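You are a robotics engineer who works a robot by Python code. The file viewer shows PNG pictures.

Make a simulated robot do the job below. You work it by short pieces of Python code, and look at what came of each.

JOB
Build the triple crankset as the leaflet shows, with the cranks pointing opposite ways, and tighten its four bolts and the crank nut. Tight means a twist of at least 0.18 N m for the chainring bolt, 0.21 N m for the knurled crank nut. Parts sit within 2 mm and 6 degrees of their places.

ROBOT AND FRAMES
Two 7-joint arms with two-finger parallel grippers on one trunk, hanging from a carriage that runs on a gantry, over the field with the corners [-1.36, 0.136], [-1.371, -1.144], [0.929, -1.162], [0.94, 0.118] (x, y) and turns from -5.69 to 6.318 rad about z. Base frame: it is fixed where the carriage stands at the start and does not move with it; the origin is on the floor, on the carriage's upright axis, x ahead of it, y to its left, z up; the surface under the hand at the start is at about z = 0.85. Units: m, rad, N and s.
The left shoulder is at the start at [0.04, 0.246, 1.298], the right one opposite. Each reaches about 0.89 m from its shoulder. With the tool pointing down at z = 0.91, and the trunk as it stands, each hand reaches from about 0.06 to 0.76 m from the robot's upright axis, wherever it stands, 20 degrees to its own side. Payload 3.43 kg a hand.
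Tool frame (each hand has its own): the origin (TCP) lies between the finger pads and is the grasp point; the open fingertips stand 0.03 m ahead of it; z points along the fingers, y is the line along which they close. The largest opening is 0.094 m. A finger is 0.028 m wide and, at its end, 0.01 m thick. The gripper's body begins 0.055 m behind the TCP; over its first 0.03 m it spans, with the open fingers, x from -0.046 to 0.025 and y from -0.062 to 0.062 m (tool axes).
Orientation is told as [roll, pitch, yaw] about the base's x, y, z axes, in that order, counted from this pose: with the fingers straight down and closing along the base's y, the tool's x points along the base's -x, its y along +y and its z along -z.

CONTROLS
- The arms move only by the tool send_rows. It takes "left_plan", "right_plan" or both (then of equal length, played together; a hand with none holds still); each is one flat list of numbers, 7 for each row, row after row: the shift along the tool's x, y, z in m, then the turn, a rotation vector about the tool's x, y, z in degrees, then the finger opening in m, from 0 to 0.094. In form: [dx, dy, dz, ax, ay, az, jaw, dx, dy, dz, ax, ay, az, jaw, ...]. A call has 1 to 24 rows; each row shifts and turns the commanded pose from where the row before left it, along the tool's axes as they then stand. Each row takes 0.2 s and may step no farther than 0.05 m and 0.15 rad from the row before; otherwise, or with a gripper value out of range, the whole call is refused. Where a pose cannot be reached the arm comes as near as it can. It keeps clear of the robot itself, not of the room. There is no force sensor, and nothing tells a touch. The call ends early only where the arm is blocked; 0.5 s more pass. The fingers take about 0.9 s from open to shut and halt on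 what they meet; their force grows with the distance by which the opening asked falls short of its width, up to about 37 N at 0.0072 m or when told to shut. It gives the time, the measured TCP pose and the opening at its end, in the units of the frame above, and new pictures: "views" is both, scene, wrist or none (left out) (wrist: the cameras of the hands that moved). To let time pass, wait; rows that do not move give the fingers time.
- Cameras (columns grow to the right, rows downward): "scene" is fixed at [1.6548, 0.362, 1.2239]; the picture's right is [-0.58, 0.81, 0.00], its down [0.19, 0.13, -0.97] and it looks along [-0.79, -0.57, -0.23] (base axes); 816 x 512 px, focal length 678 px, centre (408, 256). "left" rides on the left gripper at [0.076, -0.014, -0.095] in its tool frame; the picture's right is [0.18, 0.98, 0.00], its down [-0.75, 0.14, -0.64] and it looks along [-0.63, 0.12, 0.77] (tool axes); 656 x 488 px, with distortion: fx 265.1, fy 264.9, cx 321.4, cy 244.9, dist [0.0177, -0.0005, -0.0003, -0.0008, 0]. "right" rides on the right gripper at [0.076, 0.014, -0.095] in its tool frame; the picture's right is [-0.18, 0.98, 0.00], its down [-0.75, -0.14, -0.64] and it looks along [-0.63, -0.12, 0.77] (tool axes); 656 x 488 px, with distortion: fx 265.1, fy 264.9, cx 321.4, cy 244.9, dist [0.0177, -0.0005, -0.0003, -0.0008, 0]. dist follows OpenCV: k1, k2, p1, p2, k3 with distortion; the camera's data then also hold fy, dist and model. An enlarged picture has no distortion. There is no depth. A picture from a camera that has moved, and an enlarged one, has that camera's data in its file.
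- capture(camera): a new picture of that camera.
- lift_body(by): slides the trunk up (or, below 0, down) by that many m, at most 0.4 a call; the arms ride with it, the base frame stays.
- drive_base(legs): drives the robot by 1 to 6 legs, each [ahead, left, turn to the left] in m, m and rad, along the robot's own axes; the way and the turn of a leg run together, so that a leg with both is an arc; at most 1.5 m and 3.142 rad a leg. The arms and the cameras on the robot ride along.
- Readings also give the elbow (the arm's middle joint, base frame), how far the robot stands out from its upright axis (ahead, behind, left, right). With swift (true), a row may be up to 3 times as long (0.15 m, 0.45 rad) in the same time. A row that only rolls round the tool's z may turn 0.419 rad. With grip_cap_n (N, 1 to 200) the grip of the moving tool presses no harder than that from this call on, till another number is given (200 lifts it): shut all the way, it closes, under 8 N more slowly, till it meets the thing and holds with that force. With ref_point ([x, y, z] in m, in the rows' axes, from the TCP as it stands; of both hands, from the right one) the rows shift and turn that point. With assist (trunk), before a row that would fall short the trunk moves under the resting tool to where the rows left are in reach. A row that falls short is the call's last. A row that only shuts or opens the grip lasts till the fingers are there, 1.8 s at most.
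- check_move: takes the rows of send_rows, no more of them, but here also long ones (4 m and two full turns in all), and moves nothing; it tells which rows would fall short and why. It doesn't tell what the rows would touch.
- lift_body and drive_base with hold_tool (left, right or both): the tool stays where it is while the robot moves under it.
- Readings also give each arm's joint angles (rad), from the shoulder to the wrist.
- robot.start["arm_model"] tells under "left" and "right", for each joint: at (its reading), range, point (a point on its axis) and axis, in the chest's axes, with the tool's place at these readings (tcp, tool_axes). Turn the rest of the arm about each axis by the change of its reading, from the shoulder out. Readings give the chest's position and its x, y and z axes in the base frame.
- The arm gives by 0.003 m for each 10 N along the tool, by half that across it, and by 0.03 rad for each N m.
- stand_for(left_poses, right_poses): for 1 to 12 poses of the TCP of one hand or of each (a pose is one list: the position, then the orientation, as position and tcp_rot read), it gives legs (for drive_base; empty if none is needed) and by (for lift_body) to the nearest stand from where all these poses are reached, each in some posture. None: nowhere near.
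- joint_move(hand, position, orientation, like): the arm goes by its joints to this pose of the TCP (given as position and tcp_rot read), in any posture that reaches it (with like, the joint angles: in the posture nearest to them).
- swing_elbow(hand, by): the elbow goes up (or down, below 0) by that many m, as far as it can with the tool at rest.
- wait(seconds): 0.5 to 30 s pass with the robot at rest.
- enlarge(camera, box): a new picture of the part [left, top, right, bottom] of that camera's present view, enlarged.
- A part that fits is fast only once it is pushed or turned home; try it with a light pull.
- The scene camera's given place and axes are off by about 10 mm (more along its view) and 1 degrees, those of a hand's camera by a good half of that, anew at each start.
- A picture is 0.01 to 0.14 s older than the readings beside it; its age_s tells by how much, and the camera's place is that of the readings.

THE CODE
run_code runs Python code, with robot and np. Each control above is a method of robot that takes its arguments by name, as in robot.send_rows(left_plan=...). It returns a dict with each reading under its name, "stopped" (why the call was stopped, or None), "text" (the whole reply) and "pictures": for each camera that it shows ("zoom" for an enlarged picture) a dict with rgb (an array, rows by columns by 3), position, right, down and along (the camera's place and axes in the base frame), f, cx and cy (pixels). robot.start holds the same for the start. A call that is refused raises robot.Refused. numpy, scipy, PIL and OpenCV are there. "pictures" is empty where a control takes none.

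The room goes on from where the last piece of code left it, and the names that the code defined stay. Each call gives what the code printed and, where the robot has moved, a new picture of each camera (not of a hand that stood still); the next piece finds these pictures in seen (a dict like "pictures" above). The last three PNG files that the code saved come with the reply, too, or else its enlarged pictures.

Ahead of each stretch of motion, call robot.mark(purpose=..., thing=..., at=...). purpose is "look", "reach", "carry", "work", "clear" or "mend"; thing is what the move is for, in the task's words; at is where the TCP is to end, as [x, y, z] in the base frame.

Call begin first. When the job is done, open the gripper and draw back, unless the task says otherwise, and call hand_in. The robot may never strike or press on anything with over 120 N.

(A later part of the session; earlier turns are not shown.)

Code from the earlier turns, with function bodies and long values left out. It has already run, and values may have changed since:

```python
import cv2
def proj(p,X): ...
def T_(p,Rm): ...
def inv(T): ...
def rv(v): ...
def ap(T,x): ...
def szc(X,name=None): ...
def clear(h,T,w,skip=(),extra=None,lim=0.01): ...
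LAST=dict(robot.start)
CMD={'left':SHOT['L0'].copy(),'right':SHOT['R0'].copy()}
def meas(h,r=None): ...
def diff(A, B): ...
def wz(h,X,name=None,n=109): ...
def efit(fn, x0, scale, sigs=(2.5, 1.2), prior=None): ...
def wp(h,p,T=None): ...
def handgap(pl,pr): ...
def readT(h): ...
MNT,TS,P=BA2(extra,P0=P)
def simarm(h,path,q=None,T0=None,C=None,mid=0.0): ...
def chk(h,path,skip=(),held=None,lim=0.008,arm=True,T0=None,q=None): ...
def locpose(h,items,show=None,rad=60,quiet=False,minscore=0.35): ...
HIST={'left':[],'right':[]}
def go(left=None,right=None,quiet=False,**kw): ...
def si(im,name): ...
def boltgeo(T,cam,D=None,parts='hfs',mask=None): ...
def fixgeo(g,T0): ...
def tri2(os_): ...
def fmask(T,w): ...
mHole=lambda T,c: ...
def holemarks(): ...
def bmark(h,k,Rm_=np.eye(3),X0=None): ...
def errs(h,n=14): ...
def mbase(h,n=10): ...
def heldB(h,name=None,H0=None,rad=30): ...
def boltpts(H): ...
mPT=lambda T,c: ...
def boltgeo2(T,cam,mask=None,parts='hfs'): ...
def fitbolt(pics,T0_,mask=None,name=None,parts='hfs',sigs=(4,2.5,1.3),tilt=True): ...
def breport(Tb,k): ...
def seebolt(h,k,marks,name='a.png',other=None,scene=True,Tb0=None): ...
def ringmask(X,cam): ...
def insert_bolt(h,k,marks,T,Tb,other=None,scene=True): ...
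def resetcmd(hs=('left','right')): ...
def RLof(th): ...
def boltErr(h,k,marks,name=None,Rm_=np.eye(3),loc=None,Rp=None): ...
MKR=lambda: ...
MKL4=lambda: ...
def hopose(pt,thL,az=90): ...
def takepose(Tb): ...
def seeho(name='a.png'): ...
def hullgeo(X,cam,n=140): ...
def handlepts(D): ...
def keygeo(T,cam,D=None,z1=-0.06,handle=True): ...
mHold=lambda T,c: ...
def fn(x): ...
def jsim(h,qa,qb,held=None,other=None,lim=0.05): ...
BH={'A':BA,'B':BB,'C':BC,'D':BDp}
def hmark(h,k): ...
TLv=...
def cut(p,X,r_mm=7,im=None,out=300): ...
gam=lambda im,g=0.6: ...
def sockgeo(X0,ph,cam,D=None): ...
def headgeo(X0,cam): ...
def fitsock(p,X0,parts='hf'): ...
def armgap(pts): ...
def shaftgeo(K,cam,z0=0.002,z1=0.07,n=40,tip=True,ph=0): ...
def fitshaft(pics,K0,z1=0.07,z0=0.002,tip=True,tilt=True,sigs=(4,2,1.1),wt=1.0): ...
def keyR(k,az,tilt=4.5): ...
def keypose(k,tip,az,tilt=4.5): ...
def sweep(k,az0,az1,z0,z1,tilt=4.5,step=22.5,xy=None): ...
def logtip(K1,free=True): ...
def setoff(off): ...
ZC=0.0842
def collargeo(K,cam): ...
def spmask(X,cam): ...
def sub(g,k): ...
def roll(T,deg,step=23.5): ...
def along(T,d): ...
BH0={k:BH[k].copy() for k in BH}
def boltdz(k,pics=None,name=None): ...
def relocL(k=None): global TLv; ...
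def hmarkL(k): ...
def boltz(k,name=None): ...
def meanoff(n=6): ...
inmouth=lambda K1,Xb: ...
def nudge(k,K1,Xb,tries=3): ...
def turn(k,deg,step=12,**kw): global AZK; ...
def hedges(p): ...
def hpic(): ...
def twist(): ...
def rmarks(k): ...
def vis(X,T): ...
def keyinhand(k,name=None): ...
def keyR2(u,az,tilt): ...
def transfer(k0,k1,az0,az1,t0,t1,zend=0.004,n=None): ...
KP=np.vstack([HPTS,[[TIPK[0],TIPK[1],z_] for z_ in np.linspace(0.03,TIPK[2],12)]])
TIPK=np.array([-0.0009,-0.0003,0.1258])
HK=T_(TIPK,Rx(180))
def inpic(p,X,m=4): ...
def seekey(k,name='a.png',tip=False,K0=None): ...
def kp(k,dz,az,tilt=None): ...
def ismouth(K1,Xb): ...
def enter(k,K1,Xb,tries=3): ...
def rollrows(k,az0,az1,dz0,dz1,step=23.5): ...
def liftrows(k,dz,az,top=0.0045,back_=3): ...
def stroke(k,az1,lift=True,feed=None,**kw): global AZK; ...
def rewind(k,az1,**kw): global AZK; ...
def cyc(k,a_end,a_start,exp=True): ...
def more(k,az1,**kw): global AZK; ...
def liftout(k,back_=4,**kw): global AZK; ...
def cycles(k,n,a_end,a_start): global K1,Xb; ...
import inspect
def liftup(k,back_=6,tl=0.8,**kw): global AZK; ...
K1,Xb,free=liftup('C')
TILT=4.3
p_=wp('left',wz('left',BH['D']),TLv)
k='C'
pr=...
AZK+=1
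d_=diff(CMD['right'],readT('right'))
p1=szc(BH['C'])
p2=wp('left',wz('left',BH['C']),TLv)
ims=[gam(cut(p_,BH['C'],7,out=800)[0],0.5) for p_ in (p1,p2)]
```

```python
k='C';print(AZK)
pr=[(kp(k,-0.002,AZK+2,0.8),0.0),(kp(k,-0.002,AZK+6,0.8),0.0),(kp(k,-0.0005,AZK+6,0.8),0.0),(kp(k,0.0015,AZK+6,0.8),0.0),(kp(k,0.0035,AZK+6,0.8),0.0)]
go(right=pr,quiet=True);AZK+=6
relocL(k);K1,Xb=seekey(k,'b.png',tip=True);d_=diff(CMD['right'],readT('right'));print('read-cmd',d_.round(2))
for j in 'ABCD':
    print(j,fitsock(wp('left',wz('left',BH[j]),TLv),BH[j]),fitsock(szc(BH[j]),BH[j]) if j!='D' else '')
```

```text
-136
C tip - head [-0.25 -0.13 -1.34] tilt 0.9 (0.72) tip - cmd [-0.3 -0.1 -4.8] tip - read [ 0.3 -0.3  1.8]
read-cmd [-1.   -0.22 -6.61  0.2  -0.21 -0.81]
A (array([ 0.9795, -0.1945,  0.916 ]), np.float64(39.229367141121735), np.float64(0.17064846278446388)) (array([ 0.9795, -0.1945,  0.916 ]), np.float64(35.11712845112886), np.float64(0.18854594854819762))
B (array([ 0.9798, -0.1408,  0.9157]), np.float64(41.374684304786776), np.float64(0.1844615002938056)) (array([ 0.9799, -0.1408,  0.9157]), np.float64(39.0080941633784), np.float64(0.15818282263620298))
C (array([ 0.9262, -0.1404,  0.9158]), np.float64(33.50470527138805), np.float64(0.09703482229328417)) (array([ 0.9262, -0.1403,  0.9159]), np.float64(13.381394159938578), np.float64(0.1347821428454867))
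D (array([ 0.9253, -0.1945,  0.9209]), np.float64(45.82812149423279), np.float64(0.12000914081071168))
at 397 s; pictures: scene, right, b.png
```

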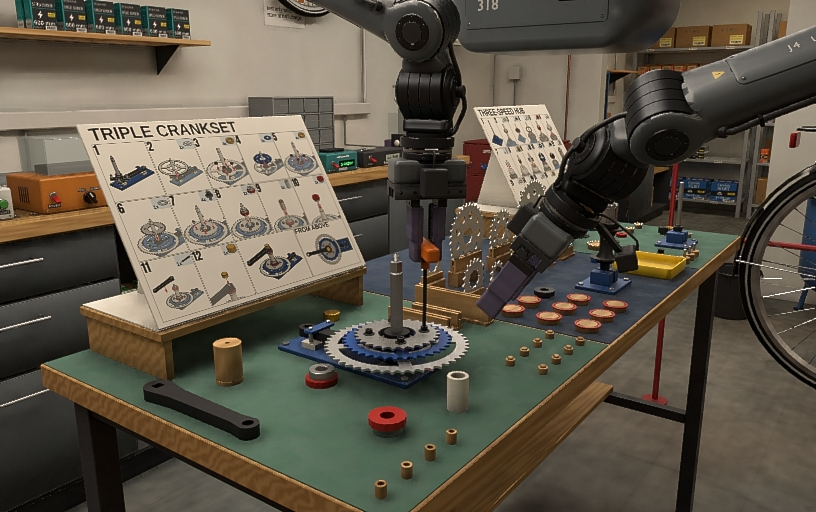

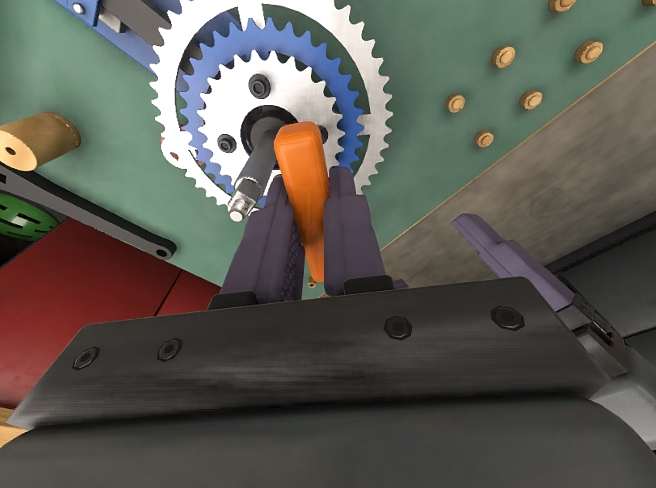

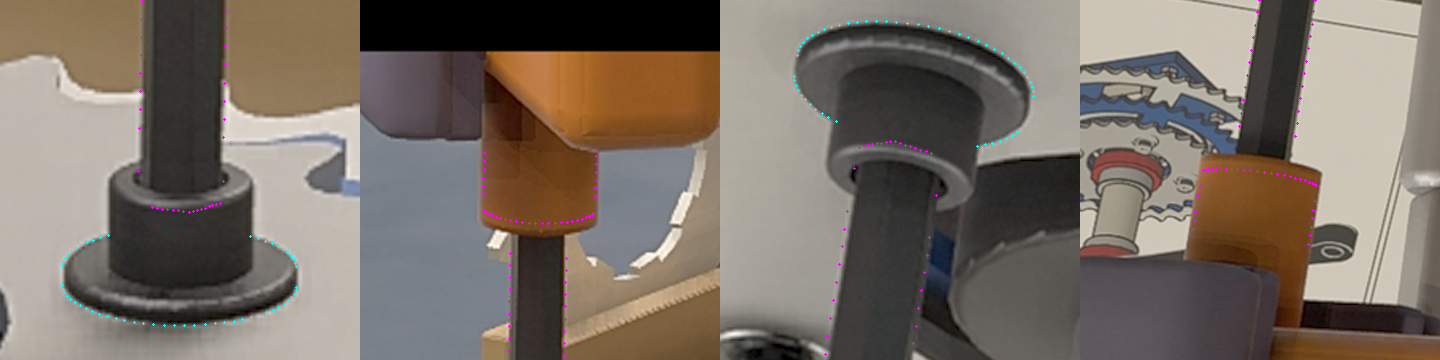

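```python
k='C';print(AZK)
pr=[(kp(k,0.001,-133,2.2),0.0),(kp(k,0.001,-135,4.0),0.0),(kp(k,0.0015,-135,4.0),0.0),(kp(k,0.002,-135,2.0),0.0),(kp(k,0.0025,-135,0.0),0.0),(kp(k,0.0035,-135,0.8),0.0)]
chk('right',pr,held=KP,skip=('boltC',))
go(right=pr,quiet=True);AZK=-135
relocL(k);K1,Xb=seekey(k,'b.png',tip=True);d_=diff(CMD['right'],readT('right'));print('read-cmd',d_.round(2))
```

```text
-130
right 6 rows; near: [(7.6, 0, 'held', 'smallon')] | arm gap 0.157 thread, ik err 0.0000, margin 0.23 [ 1.55  0.21 -2.01  2.06 -1.2  -0.23  2.61]
C tip - head [ 0.07 -2.35 -1.72] tilt 2.7 (0.67) tip - cmd [ 0.1 -2.3 -5.2] tip - read [ 1.1 -2.8  1.3]
read-cmd [-0.77  0.15 -6.5   0.16  0.1  -0.09]
at 399 s; pictures: scene, right, b.png
```

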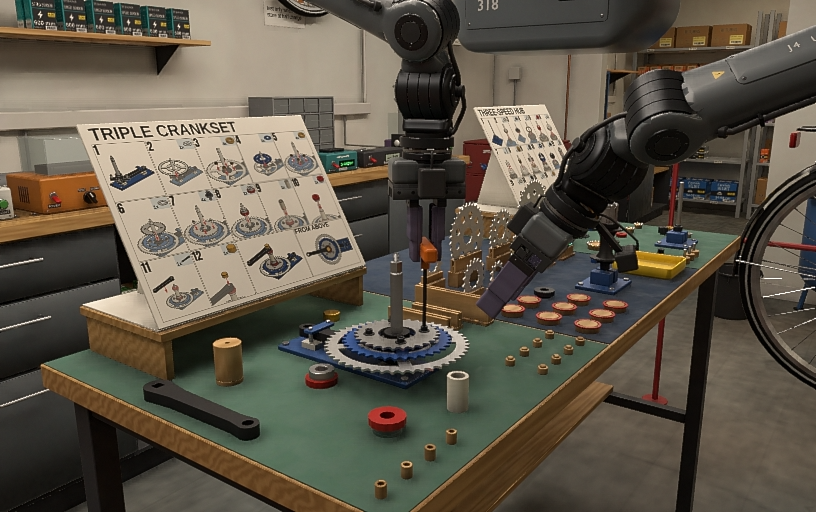

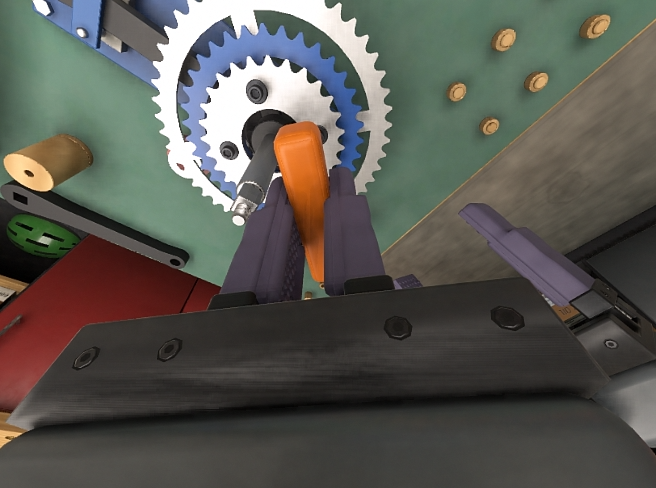

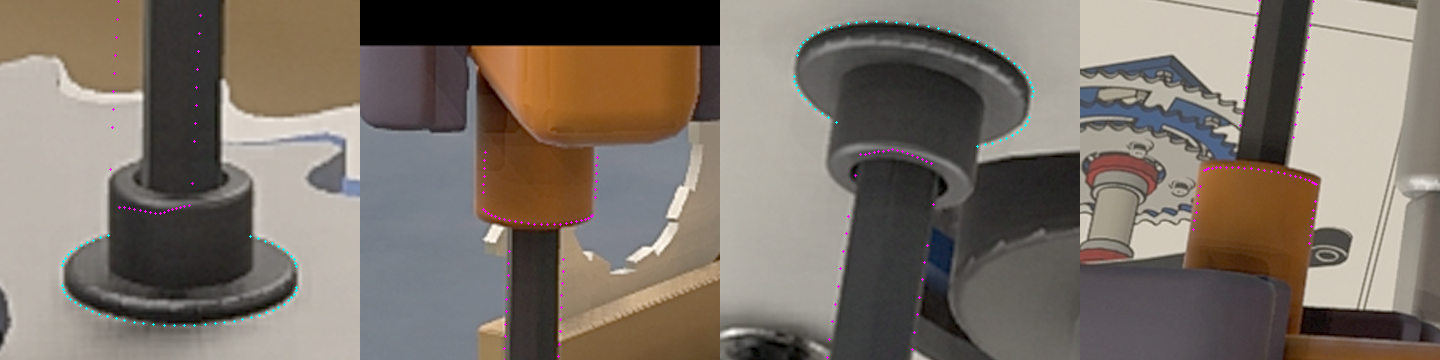

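```python
k='C'
pr=[(kp(k,0.003,az_,t_),0.0) for az_,t_ in ((-132.5,2.5),(-131.5,4.2),(-131,1.5),(-130.5,-1.2),(-130,1.5),(-129.5,4.2),(-129,2.5),(-128.5,0.8))]
chk('right',pr,held=KP,skip=('boltC',))
go(right=pr,quiet=True);AZK=-128.5
relocL(k);K1,Xb=seekey(k,'b.png',tip=True);d_=diff(CMD['right'],readT('right'));print('read-cmd',d_.round(2))
```

```text
right 8 rows; near: [] | arm gap 0.156 thread, ik err 0.0000, margin 0.22 [ 1.55  0.2  -2.02  2.06 -1.19 -0.23  2.49]
C tip - head [-0.58  0.6   4.24] tilt 0.5 (0.87) tip - cmd [-0.6  0.6  1.2] tip - read [2.  0.2 0.2]
read-cmd [-2.32 -0.11  1.07  0.26  0.11 -0.9 ]
at 401 s; pictures: scene, right, b.png
```

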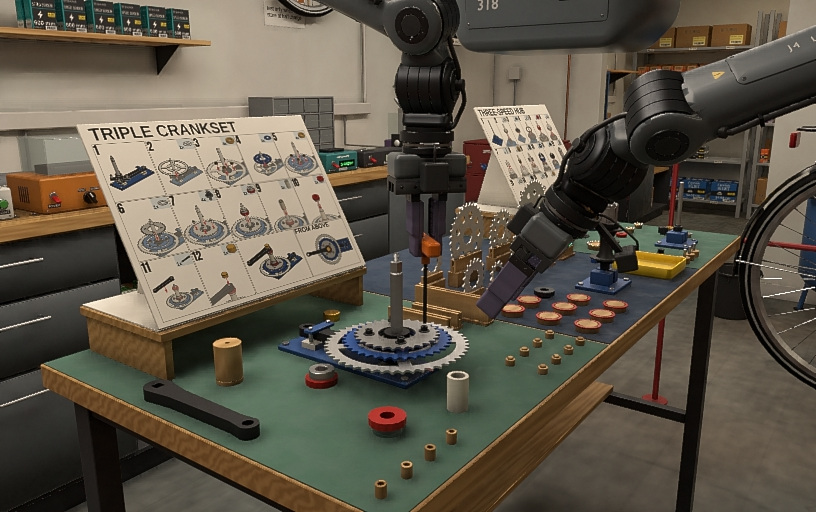

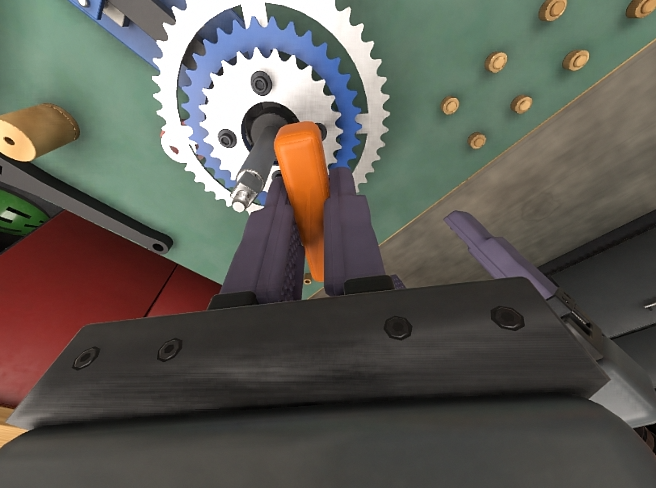

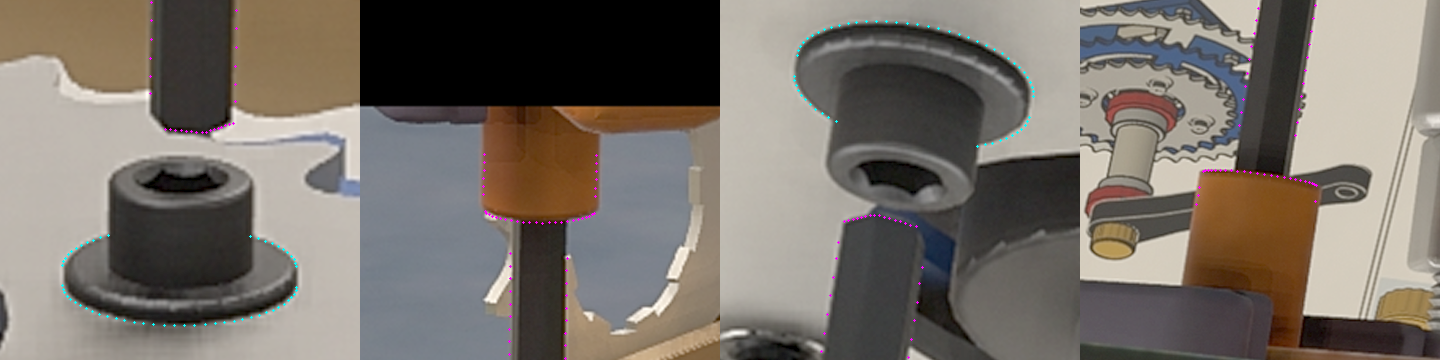

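```python
logtip(K1,True)
for j in 'ABCD':
    print(j,fitsock(wp('left',wz('left',BH[j]),TLv),BH[j]),fitsock(szc(BH[j]),BH[j]) if j!='D' else '')
T,K1,Xb,Hk=keyinhand('C');tw=twist();boltz('C')
```

```text
A (array([ 0.9795, -0.1945,  0.916 ]), np.float64(37.23947357603218), np.float64(0.1619270394491268)) (array([ 0.9795, -0.1945,  0.916 ]), np.float64(35.07402307773144), np.float64(0.182887776499986))
B (array([ 0.9798, -0.1408,  0.9157]), np.float64(41.739625013862806), np.float64(0.16793672298941886)) (array([ 0.9799, -0.1408,  0.9157]), np.float64(38.91500661318348), np.float64(0.15889880826396152))
C (array([ 0.9262, -0.1404,  0.9158]), np.float64(0.42891984646094566), np.float64(0.21035511605595136)) (array([ 0.9262, -0.1403,  0.9159]), np.float64(58.452728566742636), np.float64(0.054217712814251695))
D (array([ 0.9247, -0.1946,  0.9207]), np.float64(7.880546541564659), np.float64(0.14113820675584832)) 
res [0.] true-cmd [-0.32 -0.29  0.77  0.22  0.03 -0.91] true-read [ 2.   -0.18 -0.3 ]
C tip - head [-0.58  0.59  4.24] tilt 0.5 (0.87) tip - cmd [-0.6  0.6  1.2] tip - read [2.  0.2 0.2]
tip in tool [ -1.11   0.11 125.32] axis [-0.18 -0.11]
handle shift in the pads px [-1.7  -0.35] | hand yaw lag -0.90 deg | width 0.0169
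C bolt sank (dz, side, ncc) {'scene': (-4.02, 0.01, 0.83), 'left': (-4.04, 0.02, 0.72)}
at 401 s; pictures: b.png
```

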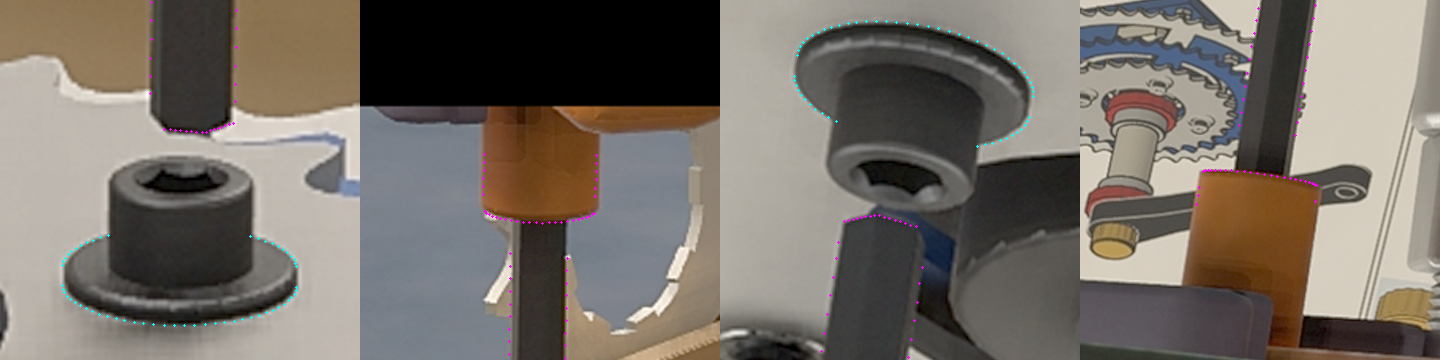

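```python
TILT=4.3
def seekey(k,name='a.png',tip=False,K0=None):
    T=readT('right');sg0=0.001
    if K0 is None:
        K0=T_(0.7*T[:3,3]+0.3*CMD['right'][:3,3]+[0.0006,0.0002,0.0002],meas('right')[:3,:3])@HK
        if abs(T[2,3]-CMD['right'][2,3])>0.0035:K0[2,3]+=0.3*(T[2,3]-CMD['right'][2,3])
        if k=='D':
            try:
                ms=[m for m in rmarks(k) if vis(m[1],T)];Tl,obs=locpose('right',ms,None,rad=25,quiet=True,minscore=0.5)
                if len(obs)>=2:K0=Tl@HK;sg0=0.0005
                print('  own camera:',len(obs),'marks, tip - head',((Tl@HK)[:3,3]-BH[k]).round(5)*1000)
            except Exception as ex:print('  no marks')
    pics=[szc(BH[k]+[0,0,0.04]),wp('left',wz('left',BH[k]+[0,0,0.018]),TLv),wp('left',wz('left',ap(K0,[0,0,0.066])),TLv)];z0=max(0.002,BH[k][2]-K0[2,3]+0.003)
    def geos(K):
        o=[]
        for p in pics:
            for g,w in((shaftgeo(K,p['position'],z0,0.08,n=60,tip=False),1),(collargeo(K,p['position']),1))+(((shaftgeo(K,p['position'],0.001,0.002,n=1,tip=True),0.5),) if tip else ()):
                ok_=spmask(g[0],p['position'])&inpic(p,g[0],12)
                if p is not pics[0]:
                    Y=ap(inv(TLv@MNT['left']),g[0]);ok_&=Y[:,1]/Y[:,2]<0.17
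                g=sub(g,ok_)
                if len(g[0])>10:o.append((p,fixgeo(g,K)))
        return o
    K1=K0;wpos=0.003 if k=='D' else 0.0003
    for sg in((7,4,2),(1.2,)):
        gs=geos(K1);Kb=K1.copy();mk=lambda x:T_(Kb[:3,3]+x[:3],rv([x[3],x[4],0])@Kb[:3,:3])
        x,sc_=efit(lambda x:[(p,m_(mk(x))) for p,m_ in gs],np.zeros(5),[2e-4,2e-4,2e-4,0.003,0.003],sigs=sg,prior=lambda x:0.003*(x[3]**2+x[4]**2)/0.005**2+wpos*np.sum((Kb[:3,3]+x[:3]-K0[:3,3])**2)/sg0**2);K1=mk(x)
    Xb=BH[k].copy();ims=[]
    for p,X,r_mm in((pics[0],Xb,12),(pics[0],ap(K1,[0,0,ZC+0.003]),18),(pics[1],Xb,12),(pics[2],ap(K1,[0,0,ZC]),18)):
        o,M=cut(p,X,r_mm,out=360);o=gam(o,0.6)
        for g,col in [(m_(K1),(255,0,255)) for p2,m_ in gs if p2 is p]+[(boltgeo(T_(Xb,np.eye(3)),p['position'],parts='f'),(0,255,255))]:
            for u,v in proj(p,g[0])@M[:,:2].T+M[:,2]:cv2.circle(o,(int(u),int(v)),1,col,-1)
        ims.append(o)
    si(np.hstack(ims),name)
    print(k,'tip - head',((K1[:3,3]-Xb)*1000).round(2),'tilt %.1f'%np.degrees(np.hypot(*K1[:2,2])),'(%.2f)'%(sc_/len(gs)),'tip - cmd',((K1[:3,3]-ap(CMD['right'],TIPK))*1000).round(1),'tip - read',((K1[:3,3]-ap(T,TIPK))*1000).round(1))
    return K1,Xb
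def boltz(k,name=None):
    relocL(k);o=boltdz(k,name=name);dz=o['scene'][0] if ('scene' in o and k!='D') else o['left'][0];BH[k]=BH0[k]+[0,0,dz/1000];return dz
print(HK[:3,3],TIPK,(TLv@MNT['left'])[:3,3],[m[0] for m in rmarks('D')])
setoff(meanoff())
pr=transfer('C','D',AZK,103,0.8,TILT,zend=0.003)
print(chk('right',pr,held=KP),handgap([(TLv,0.07)],pr))
print([m[0] for m in rmarks('D') if vis(m[1],pr[-1][0])],[m[0] for m in rmarks('D') if vis(m[1],kp('D',0,147))],[m[0] for m in rmarks('D') if vis(m[1],kp('D',0,-157))])
for i,(T,j) in enumerate(pr):print(i,[(round(float(c_[0]),1),c_[1],c_[2]) for c_ in clear('right',T,0.018,(),KP,0.012)[:2]])
```

```text
[-0.0009 -0.0003  0.1258] [-0.0009 -0.0003  0.1258] [0.8922 0.1101 1.029 ] ['bA', 'bB', 'bC', 'cupB', 'sleeve', 'cupA', 'hold']
right 13 rows; near: [(1.4, 0, 'held', 'boltC'), (3.1, 12, 'held', 'boltD')] | arm gap 0.162 thread, ik err 0.0000, margin 0.13 [ 1.89  0.18 -2.44  2.26 -0.7  -0.26 -1.53]
(1.4, np.float64(0.16150333506531223), np.float64(1.0593475781232144e-08)) 0.08114712921516003
['bB', 'bC', 'cupB', 'sleeve', 'cupA', 'hold'] ['bB', 'bC', 'cupB', 'sleeve'] ['sleeve', 'hold']
0 [(3.0, 'held', 'boltC')]
1 [(6.1, 'held', 'boltC')]
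2 [(8.0, 'held', 'boltC')]
3 [(8.8, 'held', 'boltC'), (9.7, 'held', 'thread')]
4 [(9.3, 'held', 'thread')]
5 [(9.7, 'held', 'thread')]
6 [(10.0, 'held', 'thread')]
7 [(10.3, 'held', 'thread'), (10.9, 'held', 'boltD')]
8 [(8.0, 'held', 'boltD'), (10.6, 'held', 'thread')]
9 [(7.6, 'held', 'boltD'), (11.8, 'held', 'thread')]
10 [(6.1, 'held', 'boltD')]
11 [(4.6, 'held', 'boltD')]
12 [(3.1, 'held', 'boltD')]
at 401 s; pictures: none, as the robot has not moved
```

```python
robot.mark(purpose='carry',thing='hex key to chainring bolt D',at=list(map(float,pr[-1][0][:3,3])))
go(right=pr,quiet=True,swift=True);AZK=103
boltz('D');K1,Xb=seekey('D',tip=True);logtip(K1,True);print(np.round(LAST['right_joint angles'],2))
p_=wp('left',wz('left',BH['D']),TLv);print(fitsock(p_,BH['D']))
```

```text
D bolt sank (dz, side, ncc) {'left': (0.15, -0.06, 0.98)}
res [0.04 0.04 0.02] true-cmd [ 0.35 -1.04 -1.24  0.23 -0.07 -0.75] true-read [1.69 0.65 0.39]
  own camera: 3 marks, tip - head [ 0.57 -0.63  1.64]
D tip - head [ 0.86 -0.33  1.52] tilt 4.8 (0.81) tip - cmd [ 0.9 -0.3 -1.3] tip - read [2.  0.9 0.3]
[ 1.73  0.34 -2.24  2.26 -0.94 -0.32 -1.58]
(array([ 0.926 , -0.194 ,  0.9199]), np.float64(33.826782511343154), np.float64(0.12546640938146236))
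at 404 s; pictures: scene, right, a.png
```

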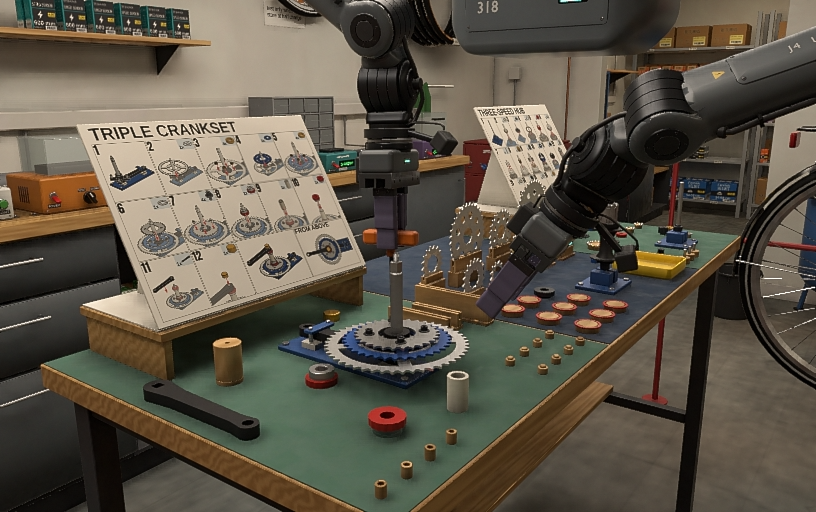

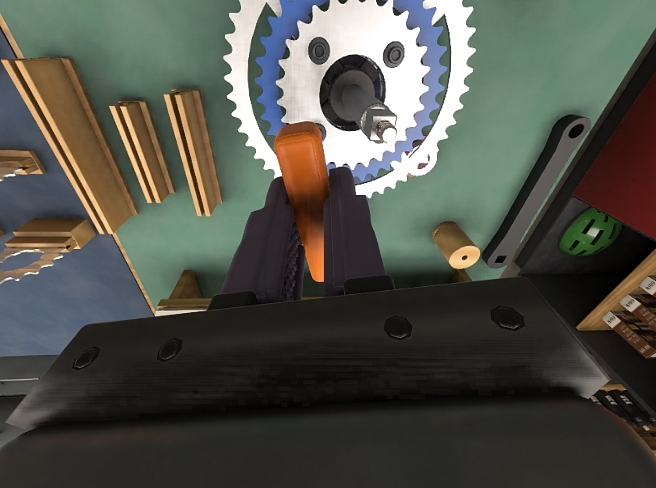

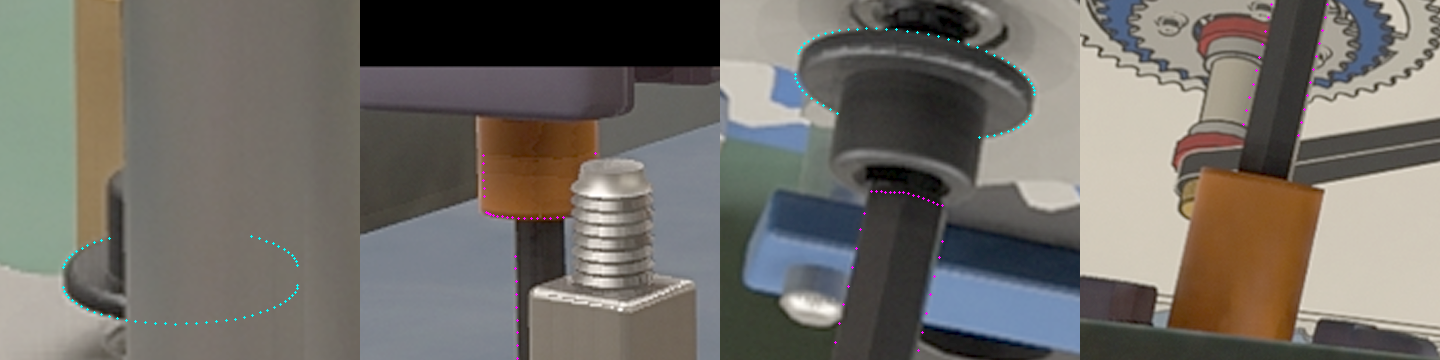

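```python
robot.mark(purpose='work',thing='chainring bolt D, with the hex key',at=list(map(float,kp('D',-0.003,103)[:3,3])))
K1,Xb,ok=enter('D',K1,Xb,tries=1);print(ok)
```

```text
res [0.18 0.18] true-cmd [ 0.34  0.02  0.2   0.07  0.13 -0.4 ] true-read [1.14 0.73 0.54]
  own camera: 2 marks, tip - head [ 0.09  0.14 -0.61]
D tip - head [-0.3  -0.34 -1.2 ] tilt 4.3 (0.80) tip - cmd [-0.3 -0.3 -0.4] tip - read [ 0.7  0.1 -0.1]
True
at 405 s; pictures: scene, a.png
```

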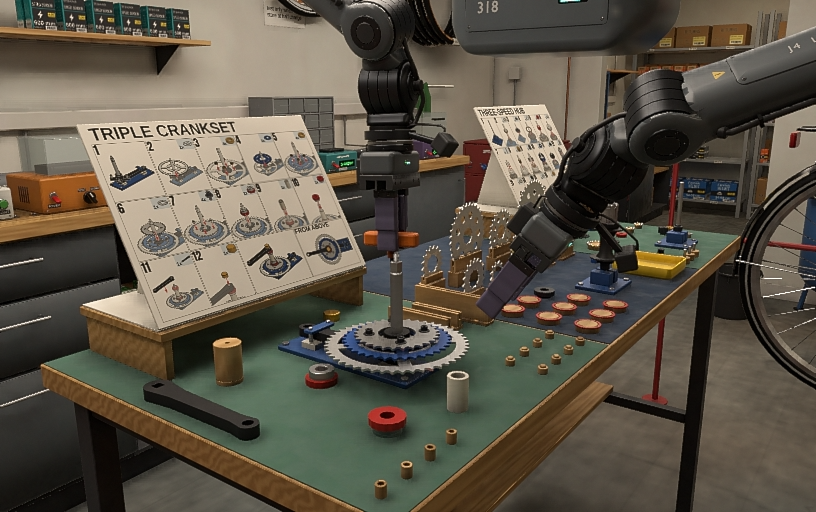

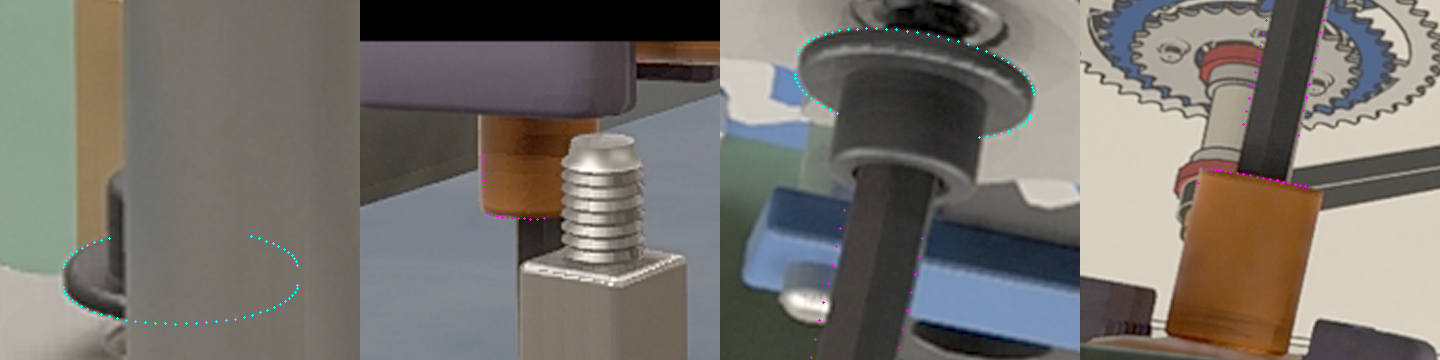

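```python
r_=cyc('D',-160,147)
if r_: K1,Xb=r_
```

```text
D bolt sank (dz, side, ncc) {'left': (-0.65, -0.05, 0.95)}
res [0.07 0.07] true-cmd [-1.7  -0.72 -0.56 -0.1   0.09 -0.55] true-read [-0.07 -0.16 -0.81]
  own camera: 2 marks, tip - head [-1.82 -1.01  3.98]
D tip - head [-1.3   0.08  4.48] tilt 4.4 (0.76) tip - cmd [-1.3  0.1 -0.1] tip - read [ 0.7  0.7 -0.3]
  stroke 263 deg, sank 0.80 of 0.71, total 256 q [ 1.44  0.49 -1.93  2.24 -1.25 -0.4   2.88]
read-cmd [-1.63 -0.56  0.25  0.01  0.19 -0.64]
res [0.21 0.14 0.1 ] true-cmd [ 0.6  -0.53 -1.61  0.3   0.35 -0.93] true-read [0.59 0.47 0.7 ]
  own camera: 3 marks, tip - head [-0.05  0.   -2.42]
D tip - head [-0.08 -0.3  -2.02] tilt 3.8 (0.82) tip - cmd [-0.1 -0.3 -1.2] tip - read [0.5 0.1 1.1]
mouth True
at 412 s; pictures: scene, right, b.png, a.png
```

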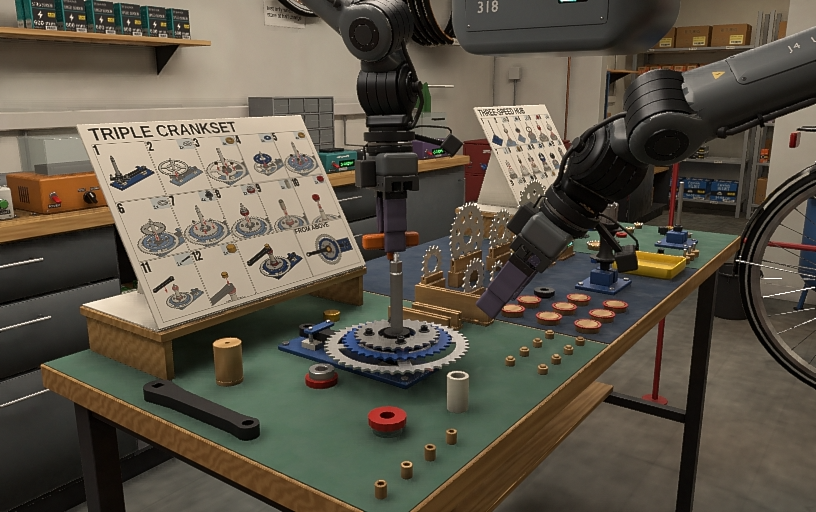

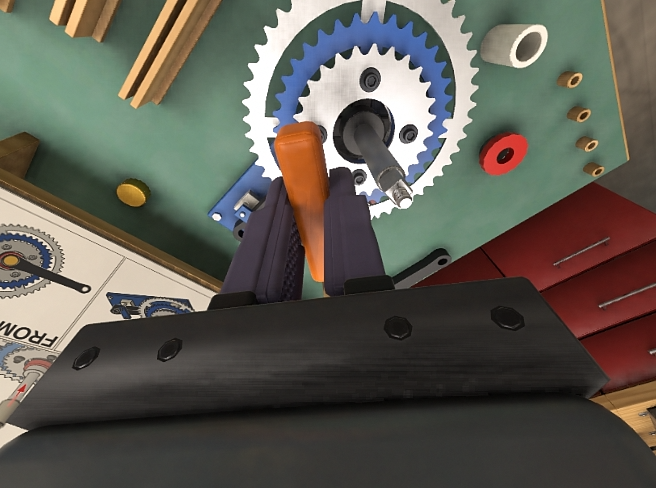

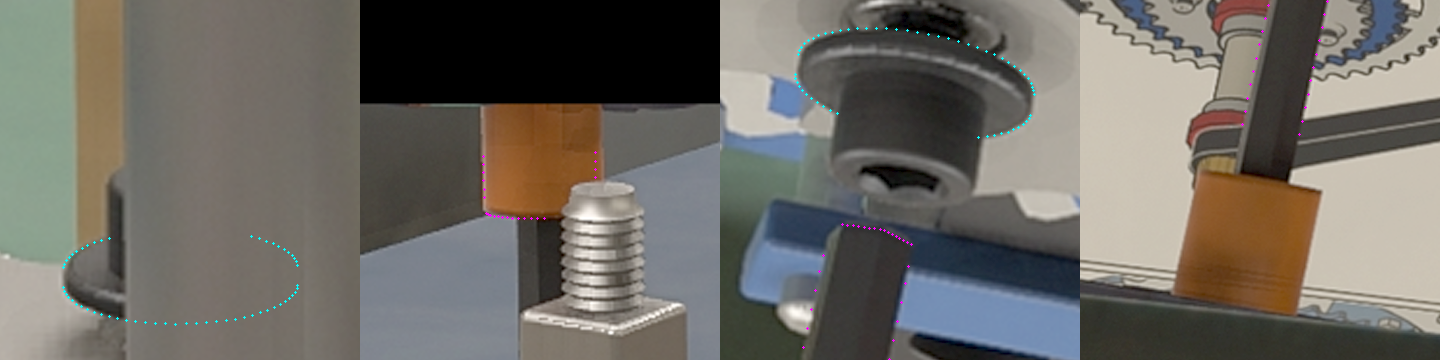

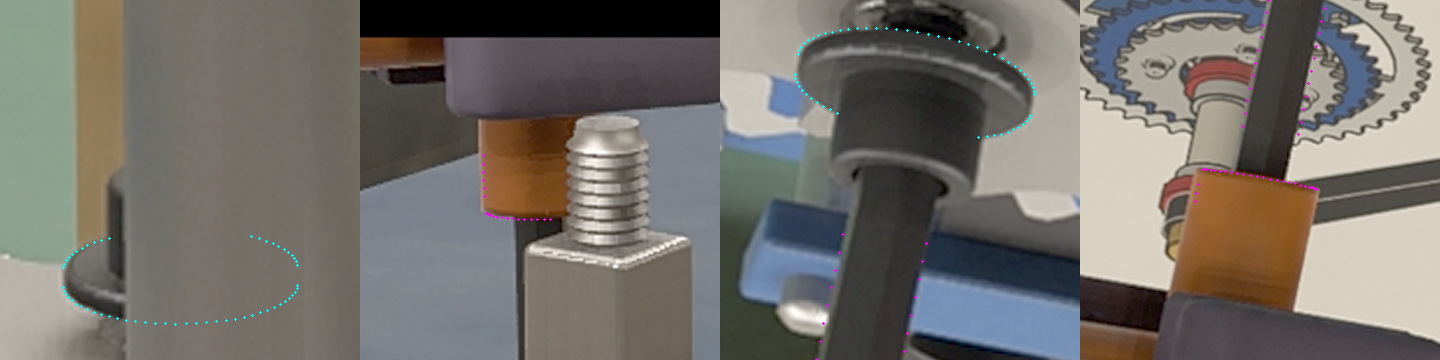

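```python
print(cycles('D',2,-160,147))
```

```text
D bolt sank (dz, side, ncc) {'left': (-1.47, -0.06, 0.92)}
res [0.02 0.02] true-cmd [-0.46 -0.66 -2.58 -0.13  0.13 -0.62] true-read [-0.15  0.05 -0.14]
  own camera: 2 marks, tip - head [-0.67 -1.02  1.86]
D tip - head [0.34 0.32 1.95] tilt 4.8 (0.74) tip - cmd [ 0.3  0.3 -2.5] tip - read [ 0.9  1.3 -0.1]
  stroke 307 deg, sank 0.82 of 0.83, total 556 q [ 1.45  0.48 -1.95  2.23 -1.24 -0.4   2.88]
read-cmd [-0.31 -0.71 -2.44 -0.09  0.14 -0.7 ]
res [0.17 0.08 0.09] true-cmd [ 0.48 -0.31 -0.26  0.23  0.2  -0.59] true-read [1.03 0.03 0.2 ]
  own camera: 3 marks, tip - head [ 0.11  0.13 -1.06]
D tip - head [ 0.1  -0.19 -0.67] tilt 3.9 (0.81) tip - cmd [ 0.1 -0.2  0.1] tip - read [ 0.9 -0.4  0.6]
mouth True
D bolt sank (dz, side, ncc) {'left': (-2.3, -0.05, 0.89)}
res [0.03 0.03] true-cmd [-0.92 -0.89 -2.42 -0.1   0.01 -0.48] true-read [ 0.54 -0.38  0.18]
  own camera: 2 marks, tip - head [-0.9  -1.18  2.04]
D tip - head [-0.43  0.5   2.16] tilt 4.2 (0.83) tip - cmd [-0.4  0.5 -2.3] tip - read [1.  1.3 0.3]
  stroke 307 deg, sank 0.83 of 0.83, total 856 q [ 1.49  0.48 -1.97  2.24 -1.22 -0.39  2.89]
read-cmd [-1.47 -0.51 -2.6  -0.09  0.01 -0.56]
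res [0.24 0.15 0.12] true-cmd [ 0.07 -0.13 -0.54  0.17  0.18 -1.05] true-read [ 0.59  0.96 -1.  ]
  own camera: 3 marks, tip - head [-0.21  0.11 -1.35]
D tip - head [-0.2   0.12 -0.92] tilt 4.2 (0.82) tip - cmd [-0.2  0.1 -0.1] tip - read [ 0.5  1.  -0.6]
mouth True
True
at 428 s; pictures: scene, b.png, a.png
```

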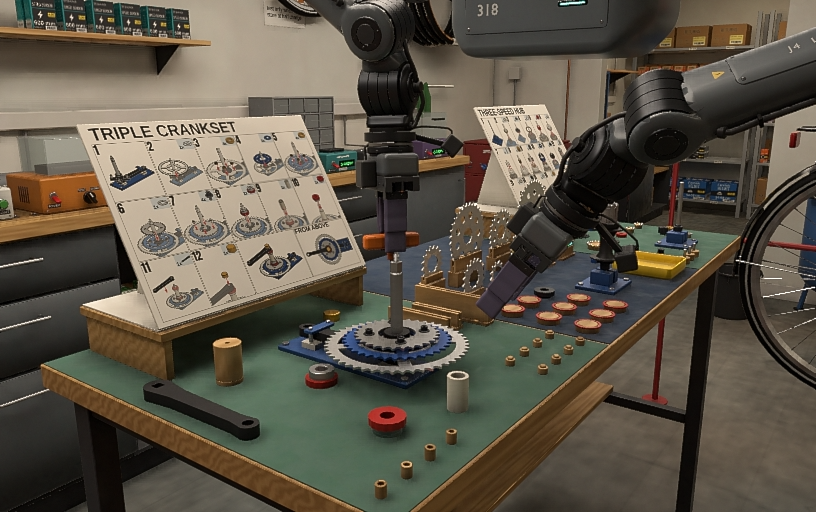

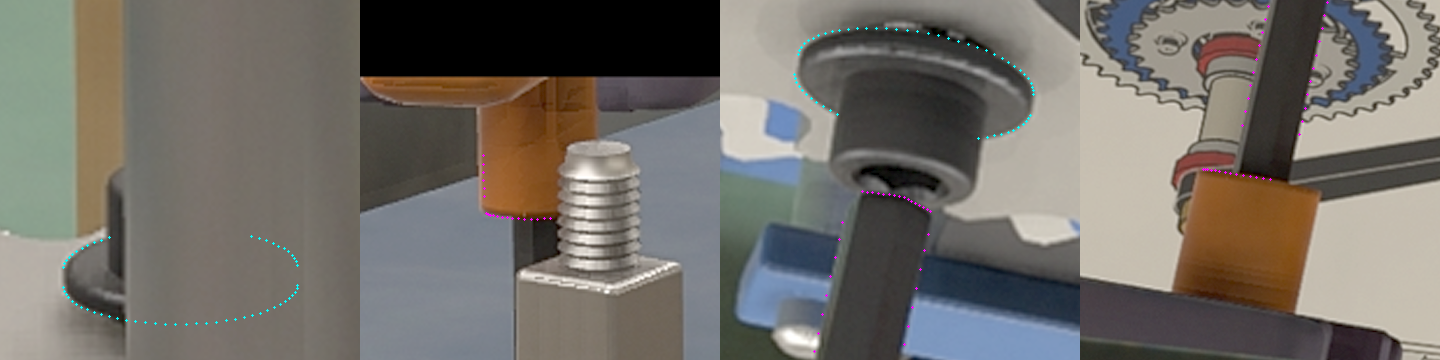

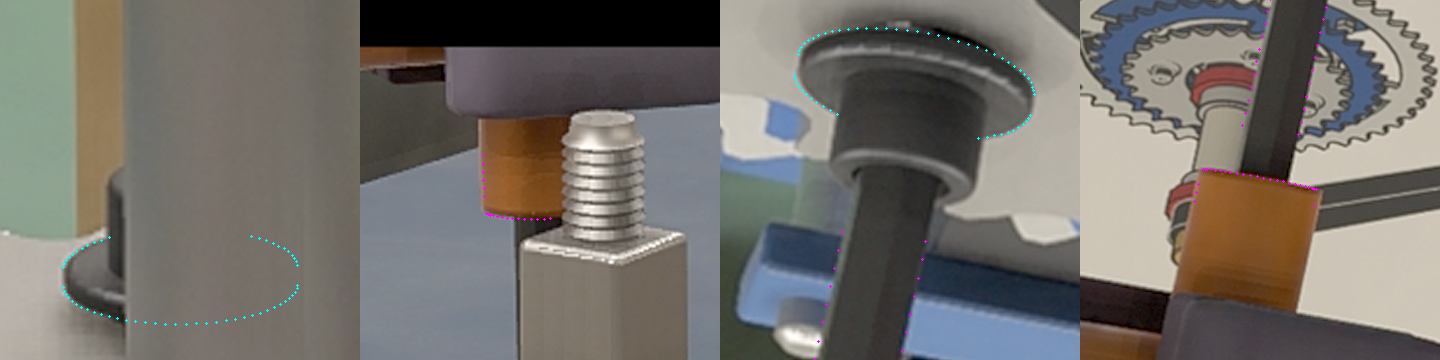

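```python
if cycles('D',1,-160,147): print(cycles('D',1,-105,82))
```

```text
D bolt sank (dz, side, ncc) {'left': (-3.14, -0.04, 0.84)}
res [0.05 0.04] true-cmd [-1.11 -1.19 -1.53  0.13 -0.2  -0.71] true-read [ 0.5  -0.47 -0.81]
  own camera: 2 marks, tip - head [-0.59 -1.01  3.  ]
D tip - head [-0.23  0.35  3.81] tilt 4.8 (0.82) tip - cmd [-0.2  0.4 -0.7] tip - read [1.  0.8 0. ]
  stroke 307 deg, sank 0.84 of 0.83, total 1156 q [ 1.47  0.49 -1.93  2.26 -1.26 -0.39  2.9 ]
read-cmd [-1.61 -0.72 -0.73  0.2  -0.15 -0.82]
res [0.2  0.15 0.1 ] true-cmd [-0.18 -1.49  1.34  0.29  0.54 -0.73] true-read [ 1.44  0.37 -0.18]
  own camera: 3 marks, tip - head [-1.29 -0.94  0.51]
D tip - head [-1.25 -1.25  0.85] tilt 3.8 (0.82) tip - cmd [-1.2 -1.3  1.7] tip - read [1.3 0.1 0.2]
mouth False
res [0.17 0.08 0.1 ] true-cmd [ 0.36  0.21  0.53  0.17  0.39 -0.87] true-read [ 0.    0.26 -0.62]
  own camera: 3 marks, tip - head [-0.4   0.46 -0.29]
D tip - head [-0.24  0.1  -0.02] tilt 4.0 (0.82) tip - cmd [-0.2  0.1  0.8] tip - read [-0.  -0.2 -0.4]
D bolt sank (dz, side, ncc) {'left': (-3.8, -0.03, 0.78)}
  no marks
D tip - head [-1.41  2.89  4.74] tilt 4.8 (0.83) tip - cmd [-1.4  2.9  0.3] tip - read [-0.4  1.5  0.5]
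  stroke 252 deg, sank 0.66 of 0.68, total 1401 q [ 1.52  0.48 -1.98  2.26 -1.21 -0.36  1.95]
read-cmd [-0.92  0.88 -0.26  0.29  0.11 -0.87]
res [0.08 0.02 0.03 0.04] true-cmd [ 1.16 -1.65  2.07  0.21  0.21 -0.7 ] true-read [0.7  0.41 1.  ]
  own camera: 4 marks, tip - head [ 0.78 -1.26  1.27]
D tip - head [ 0.83 -1.62  0.9 ] tilt 4.1 (0.84) tip - cmd [ 0.8 -1.6  1.7] tip - read [ 0.8 -0.   0.6]
mouth False
True
at 443 s; pictures: scene, right, b.png, a.png
```

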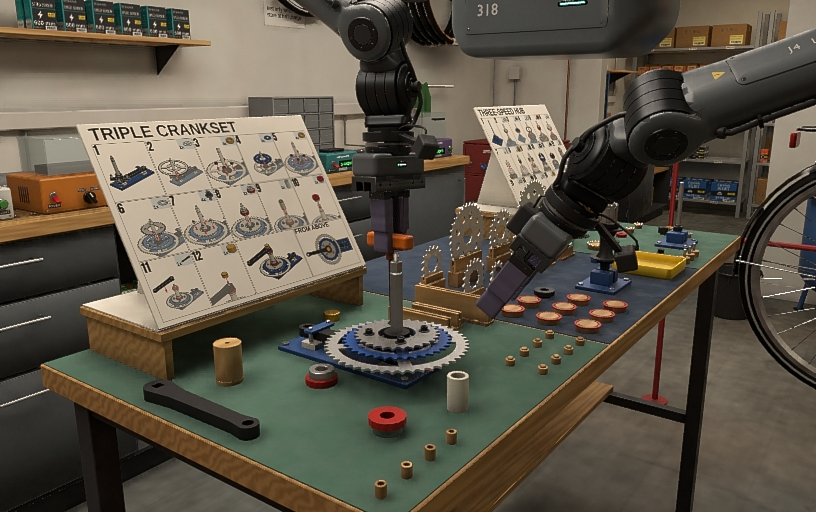

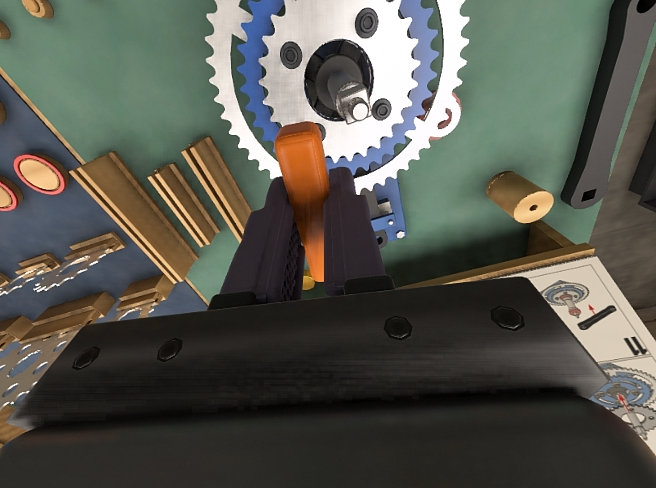

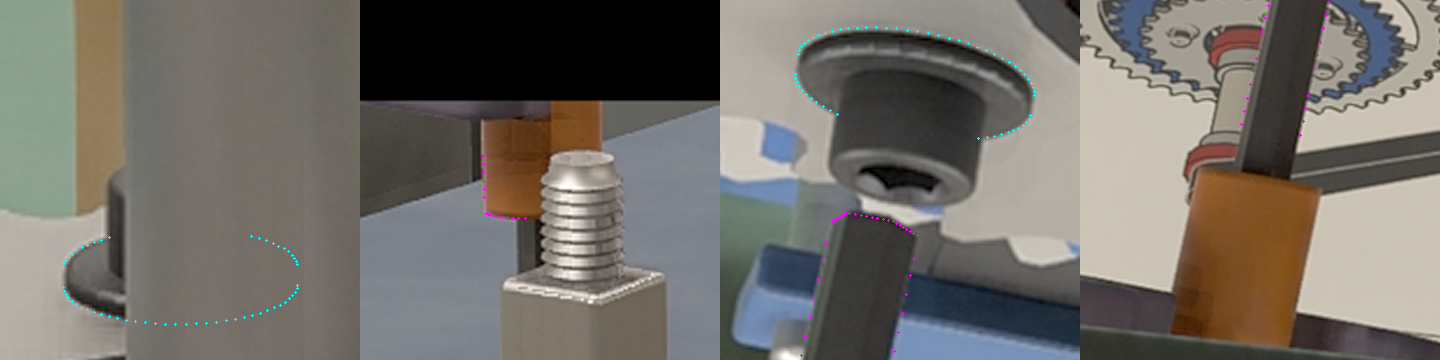

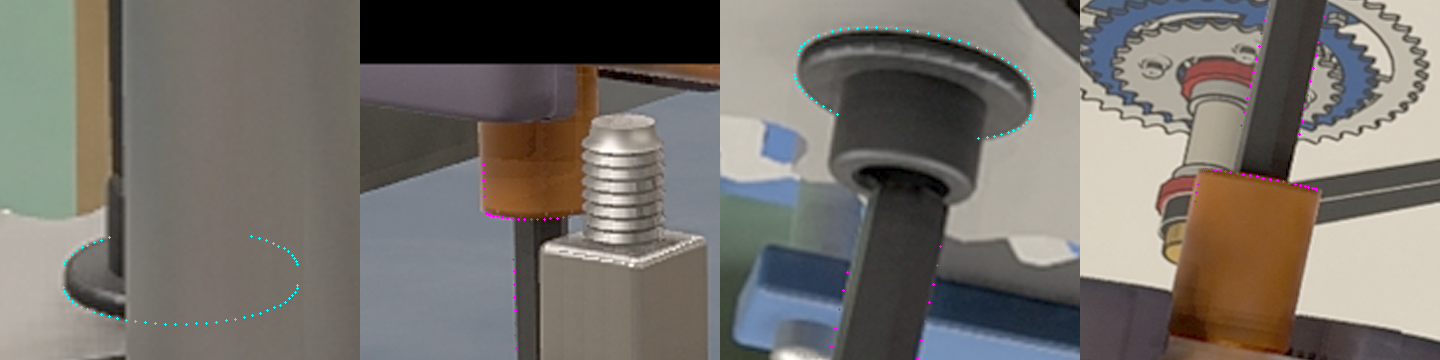

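```python
K1,Xb,ok=enter('D',K1,Xb,tries=2);print(ok);tw=twist()
```

```text
res [0.04 0.04 0.04 0.05] true-cmd [ 0.41 -0.74  0.21  0.45  0.19 -0.88] true-read [ 1.33 -0.09  0.6 ]
  own camera: 4 marks, tip - head [ 0.1   0.15 -0.56]
D tip - head [ 0.17  0.18 -1.16] tilt 4.6 (0.83) tip - cmd [ 0.2  0.2 -0.4] tip - read [ 1.3  0.  -0. ]
True
handle shift in the pads px [-0.37  0.31] | hand yaw lag -1.00 deg | width 0.0169
at 444 s; pictures: scene, a.png
```

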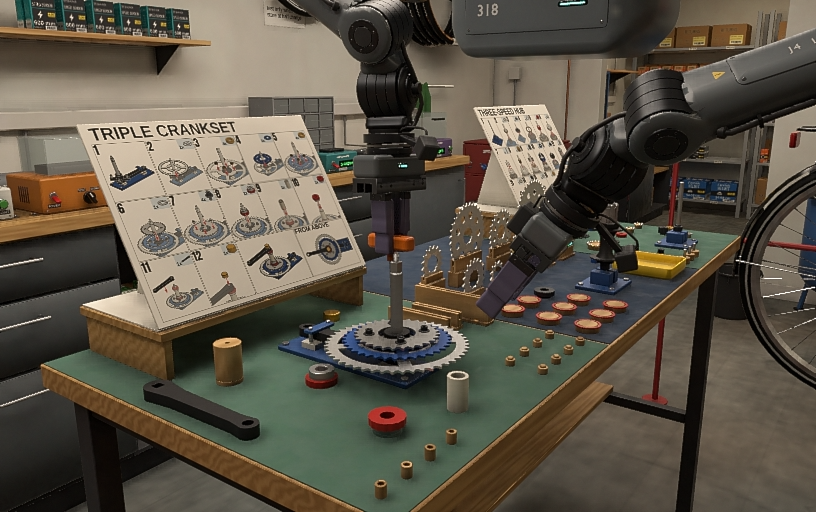

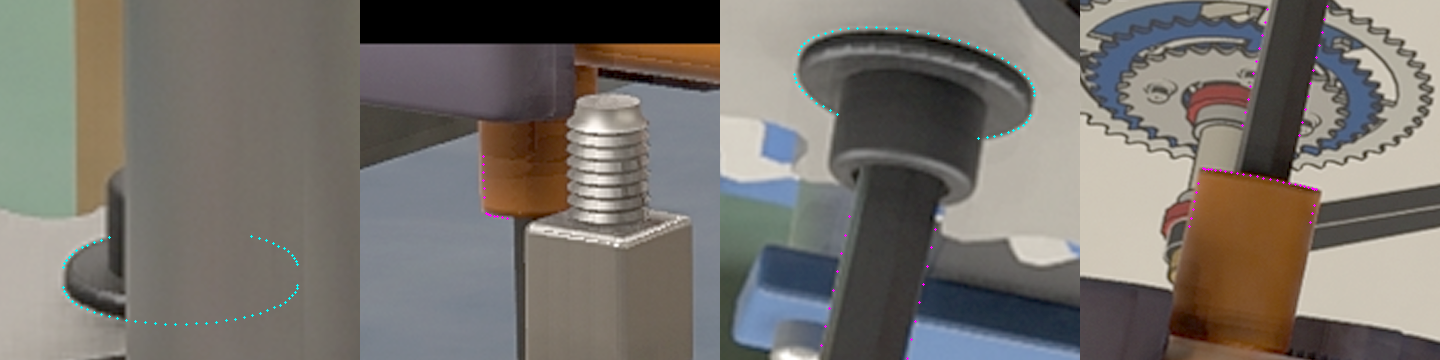

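```python
sk,K1,Xb=stroke('D',-62,lift=False,feed=0.0002);tw=twist()
```

```text
D bolt sank (dz, side, ncc) {'left': (-3.91, -0.06, 0.76)}
res [0.28 0.16 0.32] true-cmd [ 0.66  0.7   0.84 -0.33  0.09 -0.42] true-read [0.76 0.33 0.39]
  own camera: 3 marks, tip - head [ 0.51 -0.06 -2.7 ]
D tip - head [ 0.14  0.12 -2.74] tilt 3.9 (0.85) tip - cmd [0.1 0.1 0.8] tip - read [0.3 0.2 0.3]
  stroke 144 deg, sank 0.11 of 0.38, total 1538 q [ 1.54  0.45 -2.04  2.24 -1.15 -0.37  1.24]
handle shift in the pads px [-2.86 -0.63] | hand yaw lag -0.60 deg | width 0.0169
at 447 s; pictures: scene, right, b.png
```

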